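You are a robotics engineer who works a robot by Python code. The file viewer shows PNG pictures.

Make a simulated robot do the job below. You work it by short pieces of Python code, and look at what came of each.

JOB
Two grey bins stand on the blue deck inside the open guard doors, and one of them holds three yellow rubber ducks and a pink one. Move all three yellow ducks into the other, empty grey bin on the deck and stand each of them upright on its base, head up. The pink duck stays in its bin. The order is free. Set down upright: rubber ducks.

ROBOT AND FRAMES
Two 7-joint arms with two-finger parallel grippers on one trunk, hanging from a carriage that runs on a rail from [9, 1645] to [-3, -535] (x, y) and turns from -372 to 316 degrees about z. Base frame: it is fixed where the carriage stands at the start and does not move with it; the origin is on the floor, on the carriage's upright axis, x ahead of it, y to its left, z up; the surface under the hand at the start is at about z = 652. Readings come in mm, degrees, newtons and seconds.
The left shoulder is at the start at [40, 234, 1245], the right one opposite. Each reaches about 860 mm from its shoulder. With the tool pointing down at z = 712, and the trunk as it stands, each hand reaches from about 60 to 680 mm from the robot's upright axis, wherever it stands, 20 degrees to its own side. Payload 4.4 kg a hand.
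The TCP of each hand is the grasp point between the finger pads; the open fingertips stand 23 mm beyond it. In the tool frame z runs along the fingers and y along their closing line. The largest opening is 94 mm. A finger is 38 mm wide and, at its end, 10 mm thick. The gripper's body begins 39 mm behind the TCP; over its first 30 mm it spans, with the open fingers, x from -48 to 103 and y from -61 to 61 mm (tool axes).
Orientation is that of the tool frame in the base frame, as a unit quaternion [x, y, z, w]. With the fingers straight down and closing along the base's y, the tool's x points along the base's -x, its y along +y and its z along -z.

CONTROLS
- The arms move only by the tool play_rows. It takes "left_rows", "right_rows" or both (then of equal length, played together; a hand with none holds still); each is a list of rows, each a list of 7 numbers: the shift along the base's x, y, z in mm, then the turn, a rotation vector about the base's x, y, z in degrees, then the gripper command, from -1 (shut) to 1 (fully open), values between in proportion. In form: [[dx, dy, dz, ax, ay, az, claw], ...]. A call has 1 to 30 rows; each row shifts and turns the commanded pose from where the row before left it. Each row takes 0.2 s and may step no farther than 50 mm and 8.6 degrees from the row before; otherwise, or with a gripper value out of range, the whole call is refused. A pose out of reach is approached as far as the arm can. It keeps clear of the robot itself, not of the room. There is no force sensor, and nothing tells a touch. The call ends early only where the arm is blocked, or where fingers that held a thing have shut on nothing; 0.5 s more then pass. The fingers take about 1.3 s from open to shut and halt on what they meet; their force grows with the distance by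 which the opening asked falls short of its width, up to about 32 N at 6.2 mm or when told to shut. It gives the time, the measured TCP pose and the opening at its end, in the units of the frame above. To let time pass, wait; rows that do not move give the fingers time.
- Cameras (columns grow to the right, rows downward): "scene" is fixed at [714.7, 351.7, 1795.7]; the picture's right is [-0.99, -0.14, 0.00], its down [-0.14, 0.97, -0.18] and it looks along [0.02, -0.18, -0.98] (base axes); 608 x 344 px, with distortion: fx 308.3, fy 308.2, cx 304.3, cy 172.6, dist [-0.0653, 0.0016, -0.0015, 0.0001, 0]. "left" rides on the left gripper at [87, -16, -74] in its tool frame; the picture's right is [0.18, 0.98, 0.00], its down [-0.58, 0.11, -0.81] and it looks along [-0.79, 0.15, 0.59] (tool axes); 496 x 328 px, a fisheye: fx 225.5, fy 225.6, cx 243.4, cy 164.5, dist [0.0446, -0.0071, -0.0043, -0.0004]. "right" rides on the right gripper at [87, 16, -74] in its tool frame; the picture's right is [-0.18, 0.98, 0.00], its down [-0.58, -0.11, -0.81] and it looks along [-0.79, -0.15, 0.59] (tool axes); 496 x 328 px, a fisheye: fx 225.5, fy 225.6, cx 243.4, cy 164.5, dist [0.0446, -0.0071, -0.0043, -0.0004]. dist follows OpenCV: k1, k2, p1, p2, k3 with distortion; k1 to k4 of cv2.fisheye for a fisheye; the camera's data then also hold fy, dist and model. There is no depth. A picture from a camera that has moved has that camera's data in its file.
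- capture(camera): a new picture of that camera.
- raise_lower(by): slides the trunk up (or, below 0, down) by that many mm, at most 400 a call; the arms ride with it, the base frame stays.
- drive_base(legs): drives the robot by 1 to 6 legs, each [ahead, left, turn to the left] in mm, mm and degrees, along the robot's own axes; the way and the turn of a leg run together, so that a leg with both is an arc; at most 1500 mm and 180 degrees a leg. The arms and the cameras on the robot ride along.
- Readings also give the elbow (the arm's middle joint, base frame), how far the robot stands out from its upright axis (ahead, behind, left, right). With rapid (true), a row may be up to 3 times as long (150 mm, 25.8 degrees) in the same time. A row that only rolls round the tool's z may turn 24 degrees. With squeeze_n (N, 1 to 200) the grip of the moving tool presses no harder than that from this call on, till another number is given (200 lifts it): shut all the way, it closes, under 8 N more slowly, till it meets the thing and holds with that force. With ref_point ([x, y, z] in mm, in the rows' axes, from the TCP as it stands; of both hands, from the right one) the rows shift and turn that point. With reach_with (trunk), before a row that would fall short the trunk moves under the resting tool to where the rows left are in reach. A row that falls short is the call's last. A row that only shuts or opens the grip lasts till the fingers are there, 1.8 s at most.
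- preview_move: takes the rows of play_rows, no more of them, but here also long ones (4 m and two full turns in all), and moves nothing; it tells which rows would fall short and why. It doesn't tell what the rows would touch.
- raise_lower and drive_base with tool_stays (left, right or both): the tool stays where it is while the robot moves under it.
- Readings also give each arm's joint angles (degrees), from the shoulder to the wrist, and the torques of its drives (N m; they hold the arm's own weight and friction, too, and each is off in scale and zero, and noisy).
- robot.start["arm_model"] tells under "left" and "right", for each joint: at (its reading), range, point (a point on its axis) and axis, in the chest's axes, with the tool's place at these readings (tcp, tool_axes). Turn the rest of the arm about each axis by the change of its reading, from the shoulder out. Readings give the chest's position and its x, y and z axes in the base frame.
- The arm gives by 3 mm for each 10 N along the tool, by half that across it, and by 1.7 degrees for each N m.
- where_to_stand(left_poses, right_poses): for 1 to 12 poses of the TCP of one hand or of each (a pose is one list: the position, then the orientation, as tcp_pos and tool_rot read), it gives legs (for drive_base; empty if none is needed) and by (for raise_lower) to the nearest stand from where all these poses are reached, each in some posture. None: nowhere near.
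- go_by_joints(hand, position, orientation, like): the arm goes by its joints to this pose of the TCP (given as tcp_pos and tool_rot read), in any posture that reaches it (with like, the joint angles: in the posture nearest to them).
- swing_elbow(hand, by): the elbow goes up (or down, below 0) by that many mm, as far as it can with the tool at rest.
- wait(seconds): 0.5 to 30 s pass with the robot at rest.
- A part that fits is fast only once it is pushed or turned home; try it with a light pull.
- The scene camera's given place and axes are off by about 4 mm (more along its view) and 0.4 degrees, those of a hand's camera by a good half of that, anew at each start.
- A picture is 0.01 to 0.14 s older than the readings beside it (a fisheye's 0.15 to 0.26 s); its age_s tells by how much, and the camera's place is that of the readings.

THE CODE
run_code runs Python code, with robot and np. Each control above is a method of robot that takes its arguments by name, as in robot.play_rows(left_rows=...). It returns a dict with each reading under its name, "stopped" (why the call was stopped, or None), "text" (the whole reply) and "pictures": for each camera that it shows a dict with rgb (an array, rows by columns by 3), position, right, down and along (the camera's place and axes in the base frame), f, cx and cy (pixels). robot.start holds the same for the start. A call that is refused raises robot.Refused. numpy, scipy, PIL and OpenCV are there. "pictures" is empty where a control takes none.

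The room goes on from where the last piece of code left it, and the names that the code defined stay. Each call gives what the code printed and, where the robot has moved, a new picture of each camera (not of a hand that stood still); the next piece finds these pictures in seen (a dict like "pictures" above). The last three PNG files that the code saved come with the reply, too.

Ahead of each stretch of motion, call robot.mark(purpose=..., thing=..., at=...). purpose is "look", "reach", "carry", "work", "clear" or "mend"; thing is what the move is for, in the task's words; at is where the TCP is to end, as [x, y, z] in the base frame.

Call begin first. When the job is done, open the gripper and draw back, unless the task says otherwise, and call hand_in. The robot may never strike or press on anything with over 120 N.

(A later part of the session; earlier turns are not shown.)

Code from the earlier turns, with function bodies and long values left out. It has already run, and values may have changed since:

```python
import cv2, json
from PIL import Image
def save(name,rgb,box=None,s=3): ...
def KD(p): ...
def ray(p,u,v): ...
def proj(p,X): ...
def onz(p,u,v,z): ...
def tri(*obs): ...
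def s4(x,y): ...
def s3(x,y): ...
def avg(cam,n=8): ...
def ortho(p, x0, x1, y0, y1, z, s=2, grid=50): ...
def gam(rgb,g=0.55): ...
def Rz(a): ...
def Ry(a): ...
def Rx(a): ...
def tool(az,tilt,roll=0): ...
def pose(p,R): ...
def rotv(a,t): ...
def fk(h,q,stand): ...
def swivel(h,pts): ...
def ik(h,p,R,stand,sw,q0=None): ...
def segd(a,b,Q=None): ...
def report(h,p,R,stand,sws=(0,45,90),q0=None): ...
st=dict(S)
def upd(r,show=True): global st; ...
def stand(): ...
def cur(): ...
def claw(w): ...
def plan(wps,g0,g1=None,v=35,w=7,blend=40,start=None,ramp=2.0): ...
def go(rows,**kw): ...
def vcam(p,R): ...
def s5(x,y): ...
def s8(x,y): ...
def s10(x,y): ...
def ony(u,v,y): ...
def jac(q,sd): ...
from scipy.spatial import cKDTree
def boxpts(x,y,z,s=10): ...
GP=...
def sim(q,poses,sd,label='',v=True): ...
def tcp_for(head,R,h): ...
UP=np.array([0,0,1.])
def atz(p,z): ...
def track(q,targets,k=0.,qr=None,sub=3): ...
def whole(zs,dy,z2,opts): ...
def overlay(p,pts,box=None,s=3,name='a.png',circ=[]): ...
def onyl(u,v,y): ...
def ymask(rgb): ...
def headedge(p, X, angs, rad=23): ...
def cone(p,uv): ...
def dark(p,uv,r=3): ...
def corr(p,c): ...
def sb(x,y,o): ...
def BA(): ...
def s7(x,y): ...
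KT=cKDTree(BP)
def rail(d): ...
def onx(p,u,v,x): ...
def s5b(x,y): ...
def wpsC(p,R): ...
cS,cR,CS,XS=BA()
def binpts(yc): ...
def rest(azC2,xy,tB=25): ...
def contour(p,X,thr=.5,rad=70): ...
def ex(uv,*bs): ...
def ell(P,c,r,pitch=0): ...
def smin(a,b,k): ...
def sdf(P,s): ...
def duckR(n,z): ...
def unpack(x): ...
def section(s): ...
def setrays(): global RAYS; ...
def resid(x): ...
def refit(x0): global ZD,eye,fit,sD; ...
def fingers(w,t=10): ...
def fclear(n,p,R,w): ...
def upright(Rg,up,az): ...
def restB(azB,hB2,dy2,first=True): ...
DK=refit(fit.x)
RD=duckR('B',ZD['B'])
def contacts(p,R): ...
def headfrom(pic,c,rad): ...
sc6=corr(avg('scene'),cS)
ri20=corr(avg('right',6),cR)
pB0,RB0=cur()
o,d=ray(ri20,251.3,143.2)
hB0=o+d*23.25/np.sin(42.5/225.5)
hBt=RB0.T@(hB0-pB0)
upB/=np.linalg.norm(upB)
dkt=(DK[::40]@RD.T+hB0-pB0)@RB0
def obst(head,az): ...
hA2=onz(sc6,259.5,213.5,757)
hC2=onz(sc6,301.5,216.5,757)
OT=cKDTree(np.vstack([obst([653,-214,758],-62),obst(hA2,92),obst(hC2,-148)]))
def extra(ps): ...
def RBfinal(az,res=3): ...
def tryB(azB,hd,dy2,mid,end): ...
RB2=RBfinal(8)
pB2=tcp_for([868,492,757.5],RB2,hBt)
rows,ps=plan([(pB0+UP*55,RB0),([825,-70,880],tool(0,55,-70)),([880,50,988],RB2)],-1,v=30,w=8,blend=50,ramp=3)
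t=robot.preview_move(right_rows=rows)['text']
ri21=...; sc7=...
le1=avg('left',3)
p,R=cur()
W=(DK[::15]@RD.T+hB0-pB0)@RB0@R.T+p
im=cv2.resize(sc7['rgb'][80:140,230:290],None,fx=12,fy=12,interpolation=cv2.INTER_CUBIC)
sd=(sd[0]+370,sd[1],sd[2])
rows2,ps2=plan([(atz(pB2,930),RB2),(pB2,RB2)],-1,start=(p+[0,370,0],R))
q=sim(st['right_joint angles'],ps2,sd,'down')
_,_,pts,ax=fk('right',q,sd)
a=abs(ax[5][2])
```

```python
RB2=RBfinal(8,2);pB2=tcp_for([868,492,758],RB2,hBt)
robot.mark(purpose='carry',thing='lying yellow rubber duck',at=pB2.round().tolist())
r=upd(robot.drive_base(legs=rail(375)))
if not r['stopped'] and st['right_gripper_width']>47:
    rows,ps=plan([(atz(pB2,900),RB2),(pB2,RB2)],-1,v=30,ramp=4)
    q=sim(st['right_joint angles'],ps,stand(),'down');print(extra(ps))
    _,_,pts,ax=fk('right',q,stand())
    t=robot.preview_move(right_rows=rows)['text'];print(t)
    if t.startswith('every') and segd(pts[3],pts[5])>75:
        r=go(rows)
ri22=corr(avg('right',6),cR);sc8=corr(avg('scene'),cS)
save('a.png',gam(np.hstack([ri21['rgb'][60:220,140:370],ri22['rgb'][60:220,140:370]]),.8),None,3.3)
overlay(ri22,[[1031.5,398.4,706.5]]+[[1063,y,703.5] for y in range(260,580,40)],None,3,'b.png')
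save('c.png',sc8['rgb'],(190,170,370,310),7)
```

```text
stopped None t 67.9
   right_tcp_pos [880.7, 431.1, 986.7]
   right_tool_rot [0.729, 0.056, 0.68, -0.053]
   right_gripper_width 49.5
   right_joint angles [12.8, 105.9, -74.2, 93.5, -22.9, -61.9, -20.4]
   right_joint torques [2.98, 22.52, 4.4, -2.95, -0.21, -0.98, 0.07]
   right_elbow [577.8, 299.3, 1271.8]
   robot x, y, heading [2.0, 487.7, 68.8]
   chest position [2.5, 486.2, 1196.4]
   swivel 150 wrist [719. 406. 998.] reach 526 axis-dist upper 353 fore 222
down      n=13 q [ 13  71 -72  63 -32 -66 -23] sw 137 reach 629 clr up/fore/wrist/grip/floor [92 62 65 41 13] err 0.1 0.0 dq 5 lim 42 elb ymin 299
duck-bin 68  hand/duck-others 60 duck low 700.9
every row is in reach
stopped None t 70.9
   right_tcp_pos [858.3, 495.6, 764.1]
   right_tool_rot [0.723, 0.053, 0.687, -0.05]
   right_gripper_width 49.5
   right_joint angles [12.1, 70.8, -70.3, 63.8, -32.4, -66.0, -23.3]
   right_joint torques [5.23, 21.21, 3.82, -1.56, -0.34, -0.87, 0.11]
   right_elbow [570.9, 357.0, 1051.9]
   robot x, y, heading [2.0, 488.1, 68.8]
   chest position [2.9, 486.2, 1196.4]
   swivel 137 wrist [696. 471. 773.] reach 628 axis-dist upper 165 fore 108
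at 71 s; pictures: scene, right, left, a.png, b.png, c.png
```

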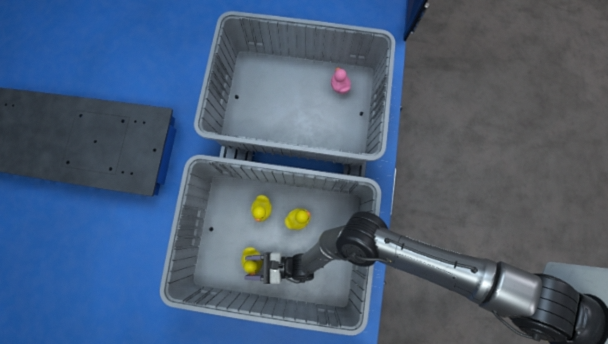

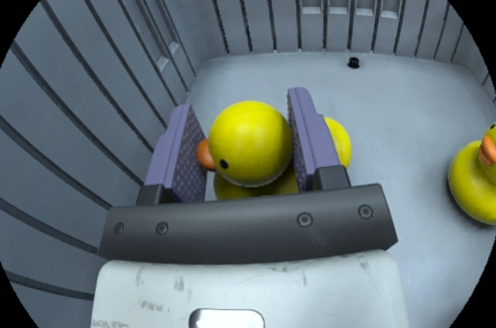

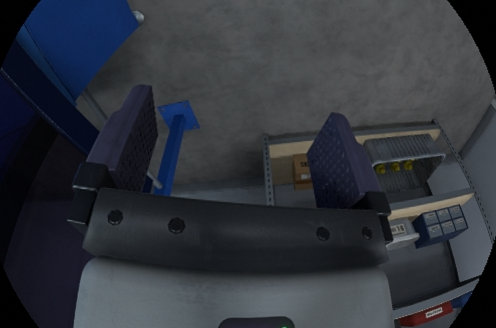

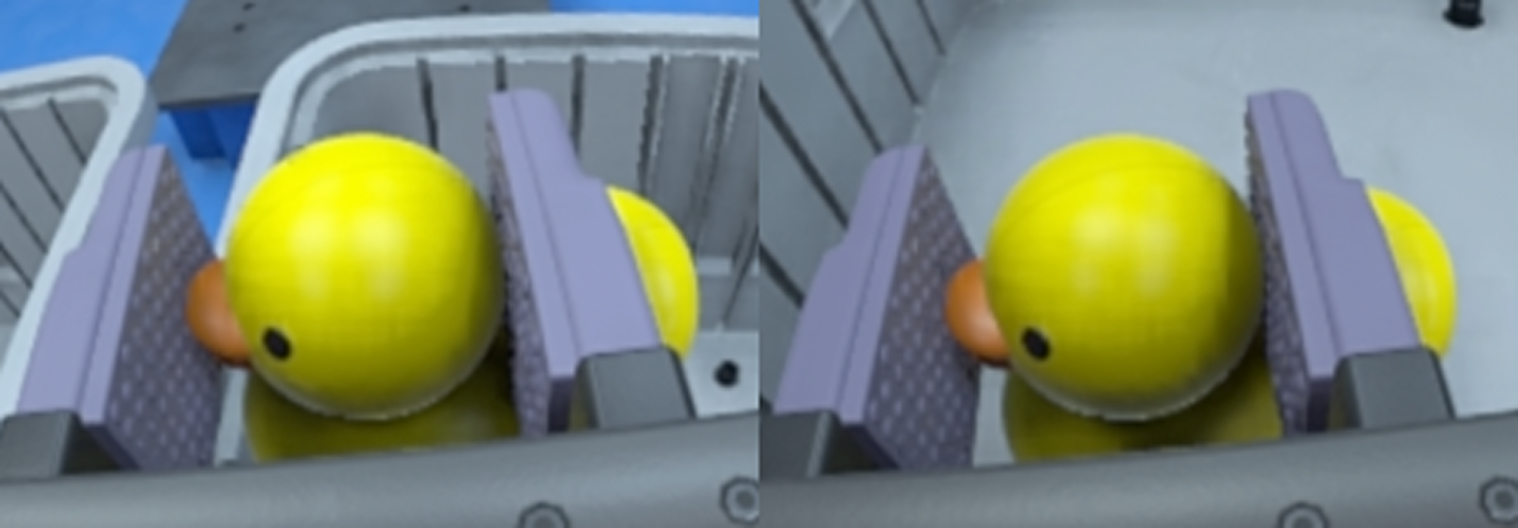

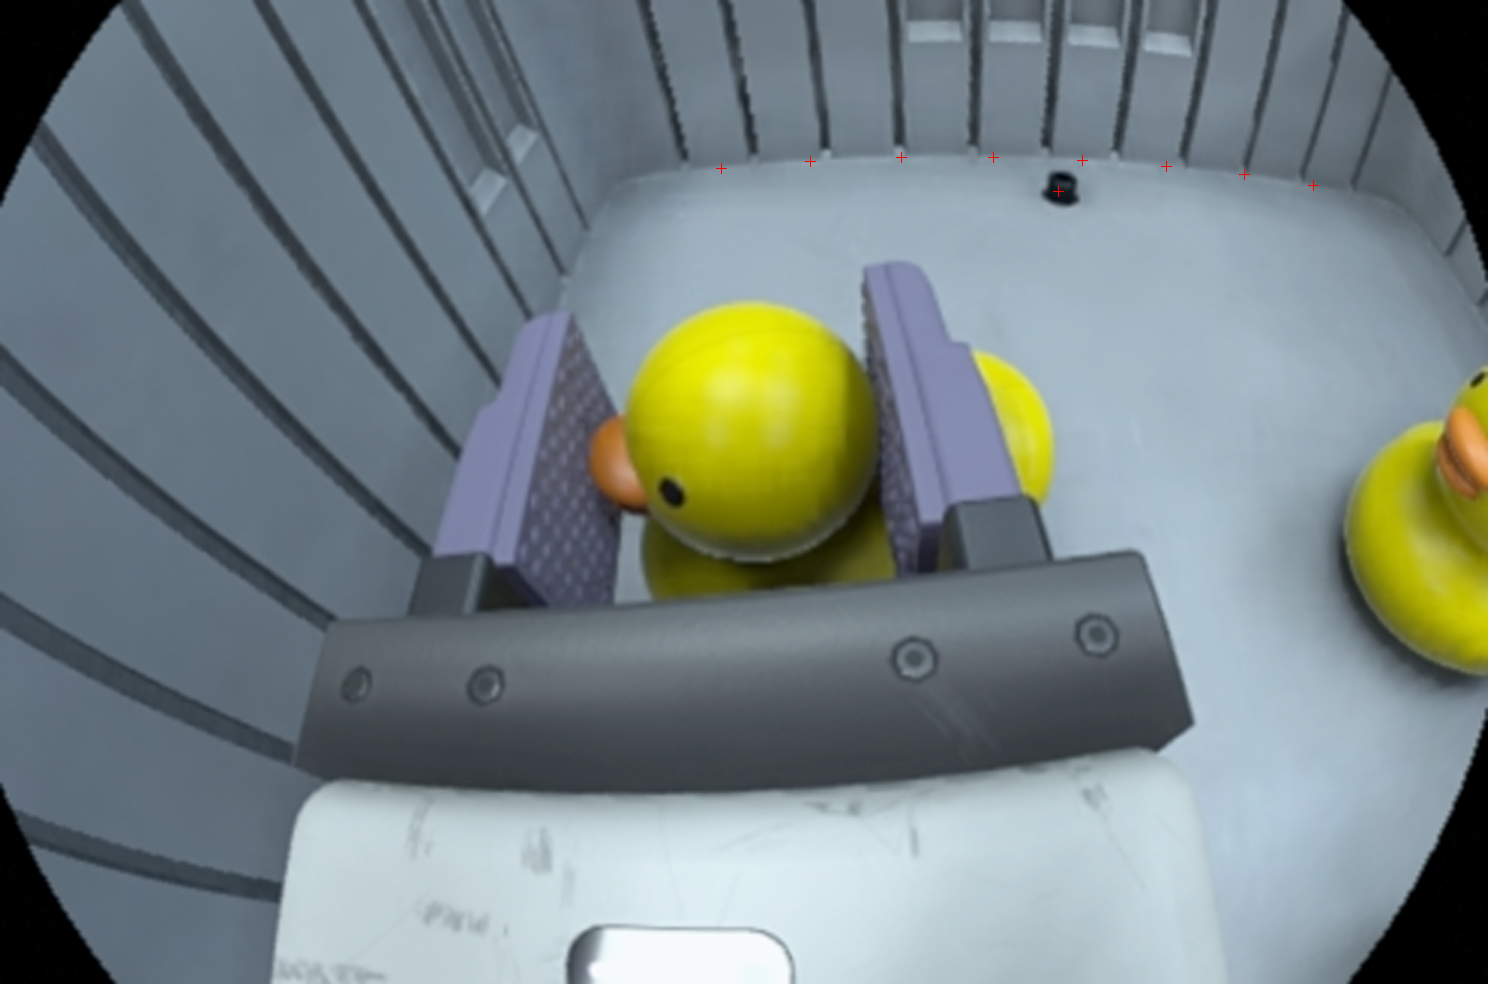

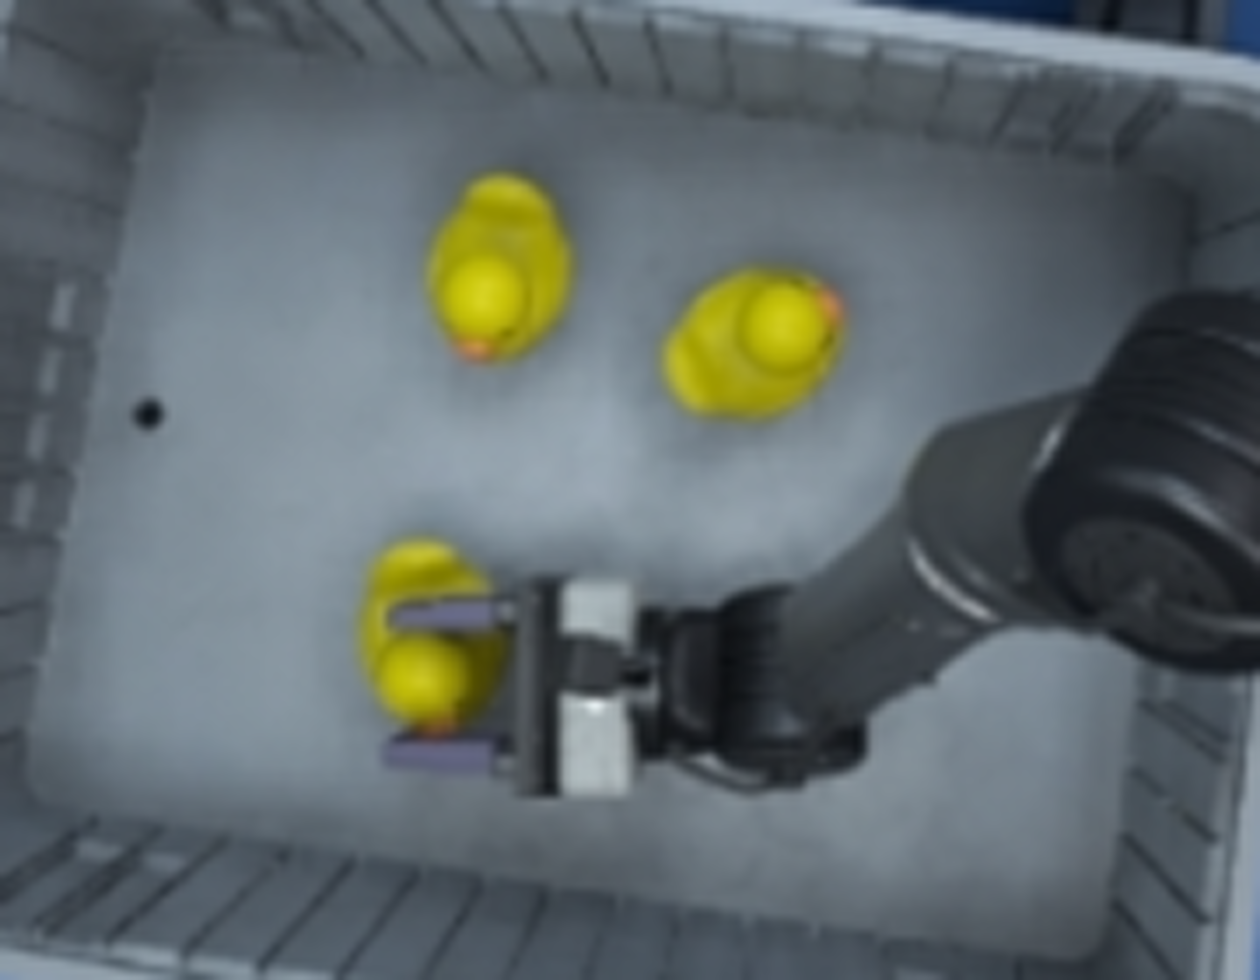

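```python
p,R=cur();end=np.array([835,488,1030.])
robot.mark(purpose='clear',thing='third yellow rubber duck',at=end.tolist())
rows,ps=plan([(p+UP*60-R[:,2]*14,R),(end,R)],claw(60),v=35,ramp=3)
sim(st['right_joint angles'],ps,stand(),'clear')
t=robot.preview_move(right_rows=rows)['text'];print(t)
if t.startswith('every'):
    r=go([[0,0,0,0,0,0,claw(60)]]+rows)
ri23=corr(avg('right',4),cR);sc9=corr(avg('scene'),cS)
save('a.png',sc9['rgb'],(150,0,450,344),4);save('b.png',ri23['rgb'],None,3)
save('c.png',sc9['rgb'],(225,180,330,290),10)
```

```text
clear     n=11 q [ 14 110 -67 107 -15 -69 -33] sw 141 reach 470 clr up/fore/wrist/grip/floor [97 64 66 41 18] err 0.2 0.0 dq 7 lim 37 elb ymin 296
every row is in reach
stopped None t 74.2
   right_tcp_pos [835.7, 487.4, 1028.7]
   right_tool_rot [0.723, 0.049, 0.687, -0.046]
   right_gripper_width 60.4
   right_joint angles [15.3, 109.9, -67.4, 107.1, -14.9, -69.4, -33.2]
   right_joint torques [3.75, 20.26, 5.03, -2.24, -0.55, -0.81, 0.15]
   right_elbow [567.6, 295.9, 1295.7]
   robot x, y, heading [2.0, 488.1, 68.8]
   chest position [2.9, 486.2, 1196.2]
   swivel 141 wrist [ 673.  465. 1039.] reach 468 axis-dist upper 367 fore 200
at 74 s; pictures: scene, right, a.png, b.png, c.png
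```

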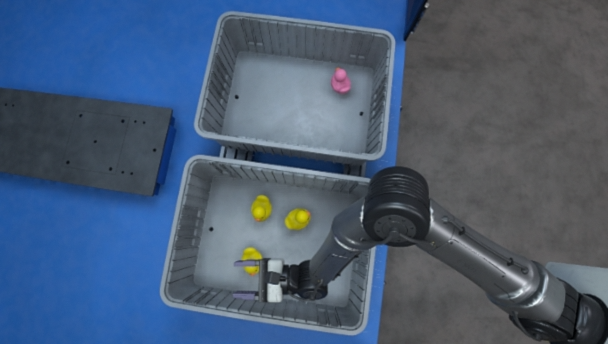

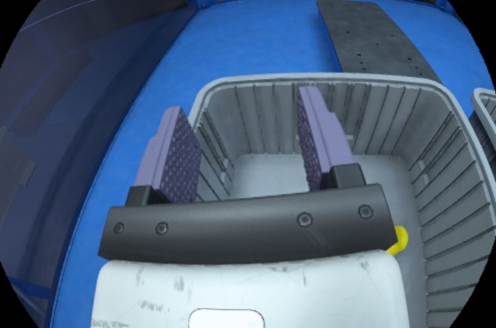

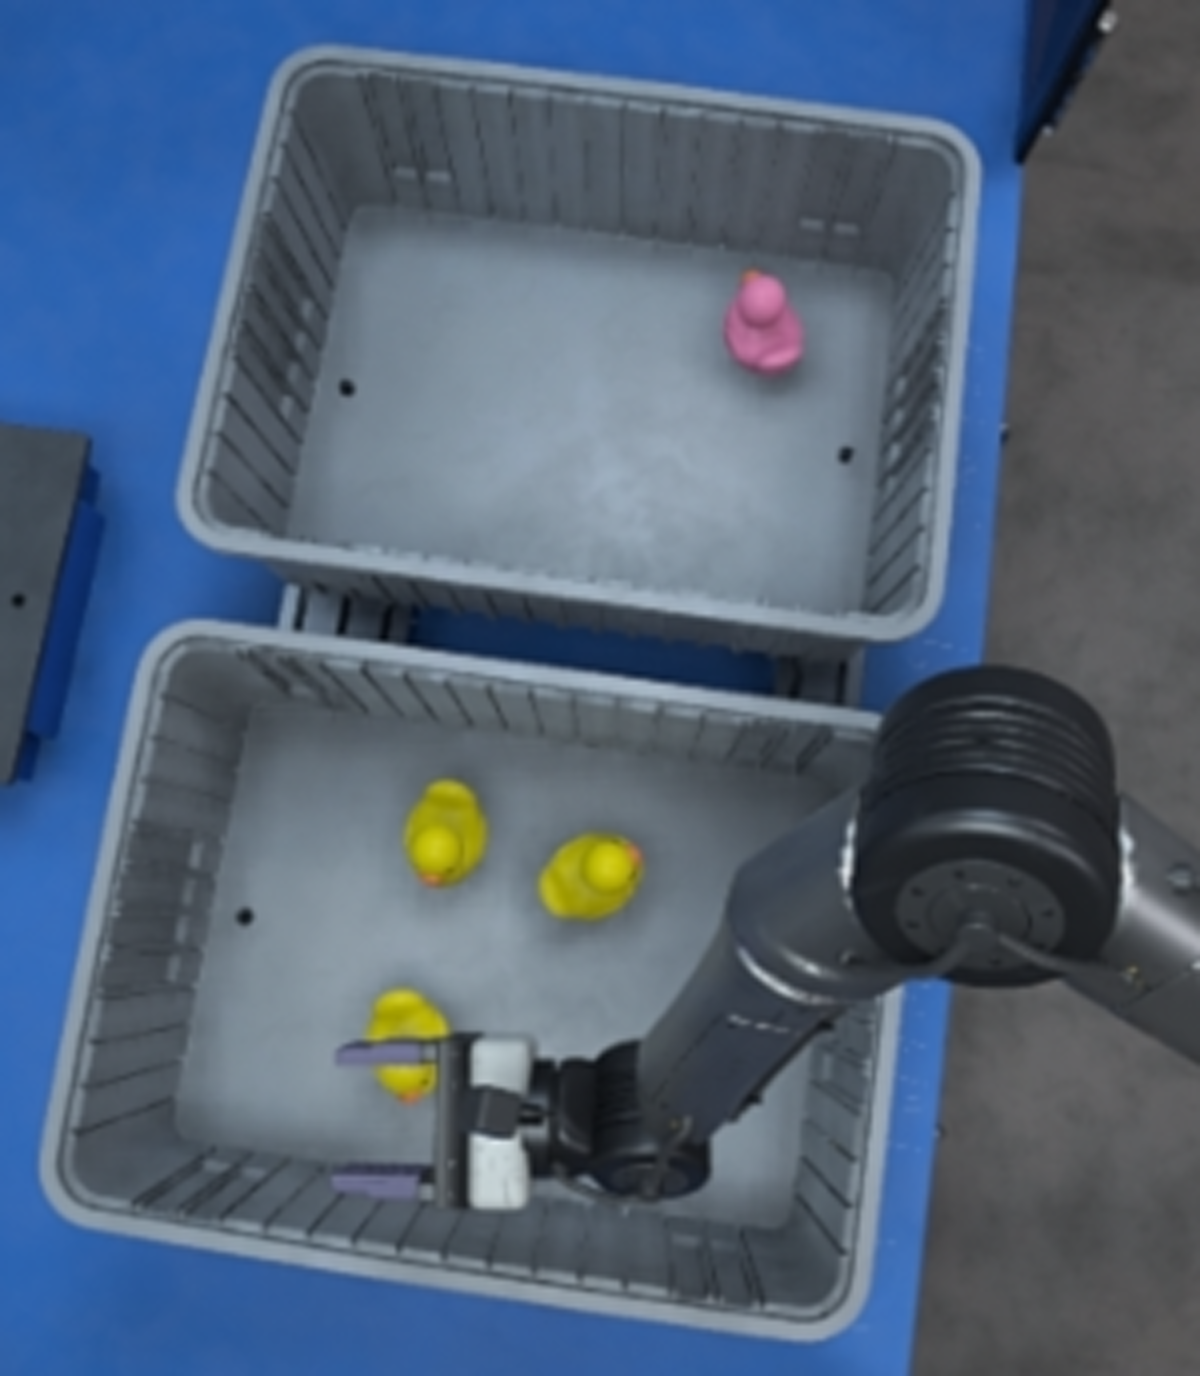

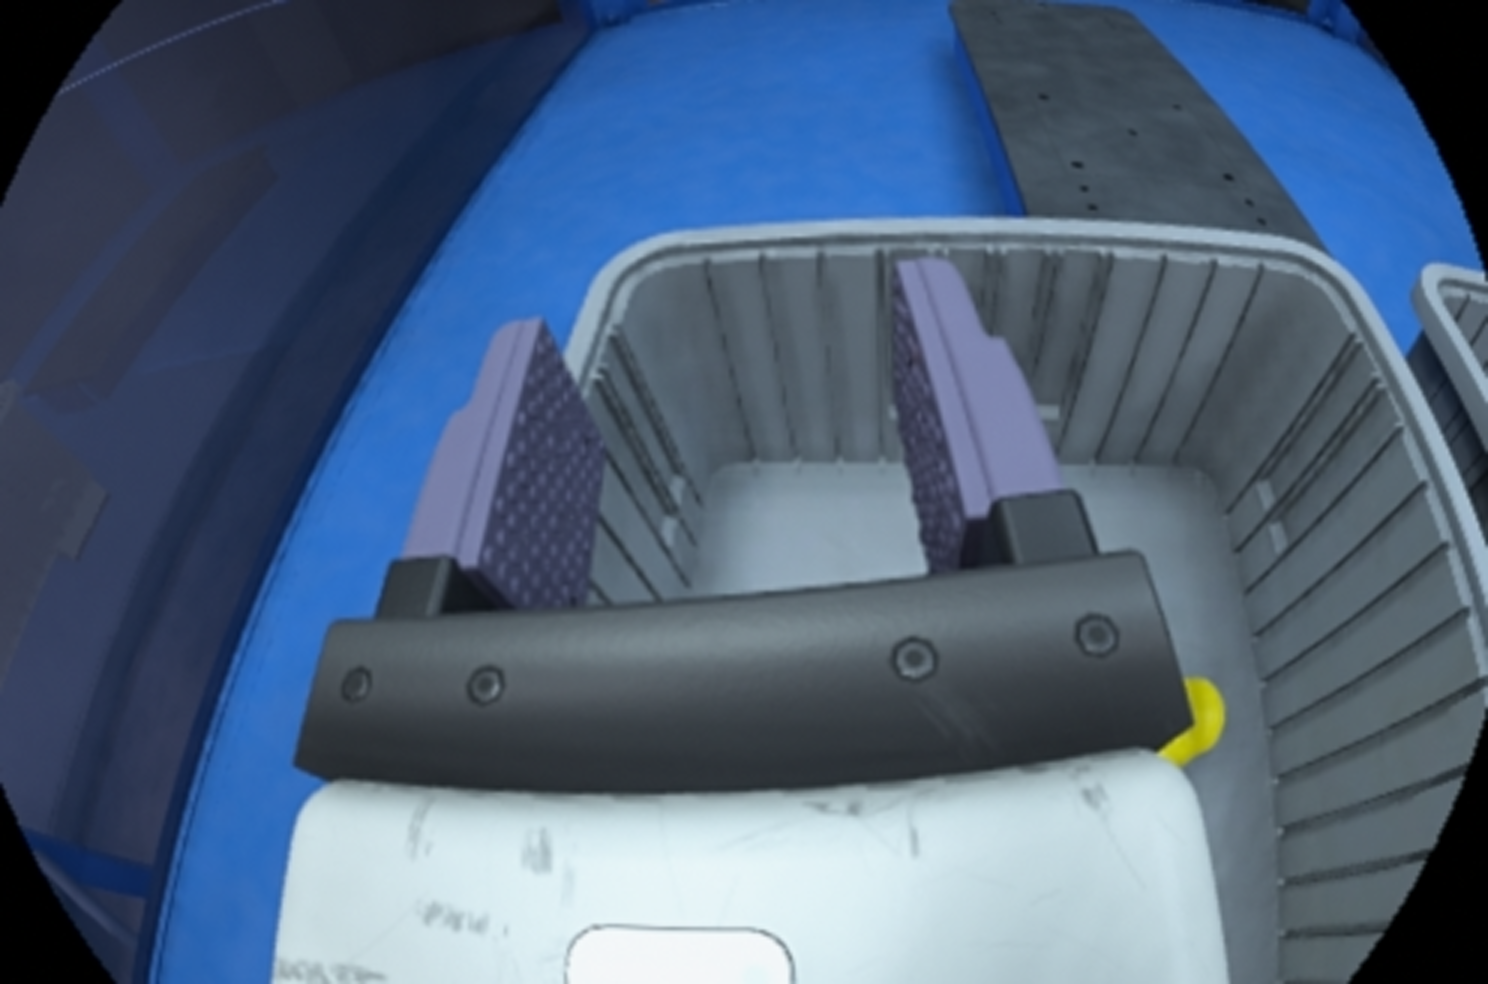

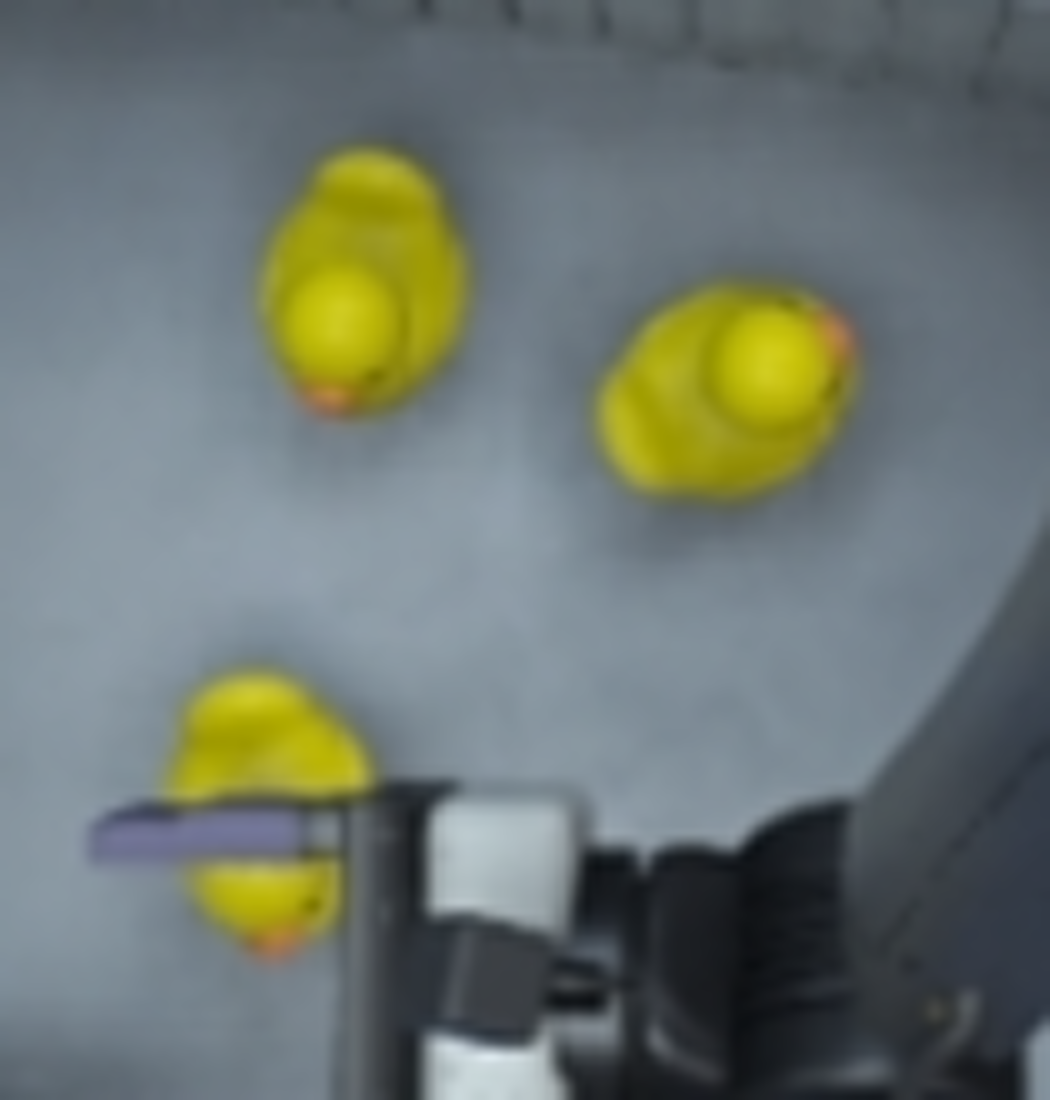

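Request:
hand_in()

```text
Handed in.
```

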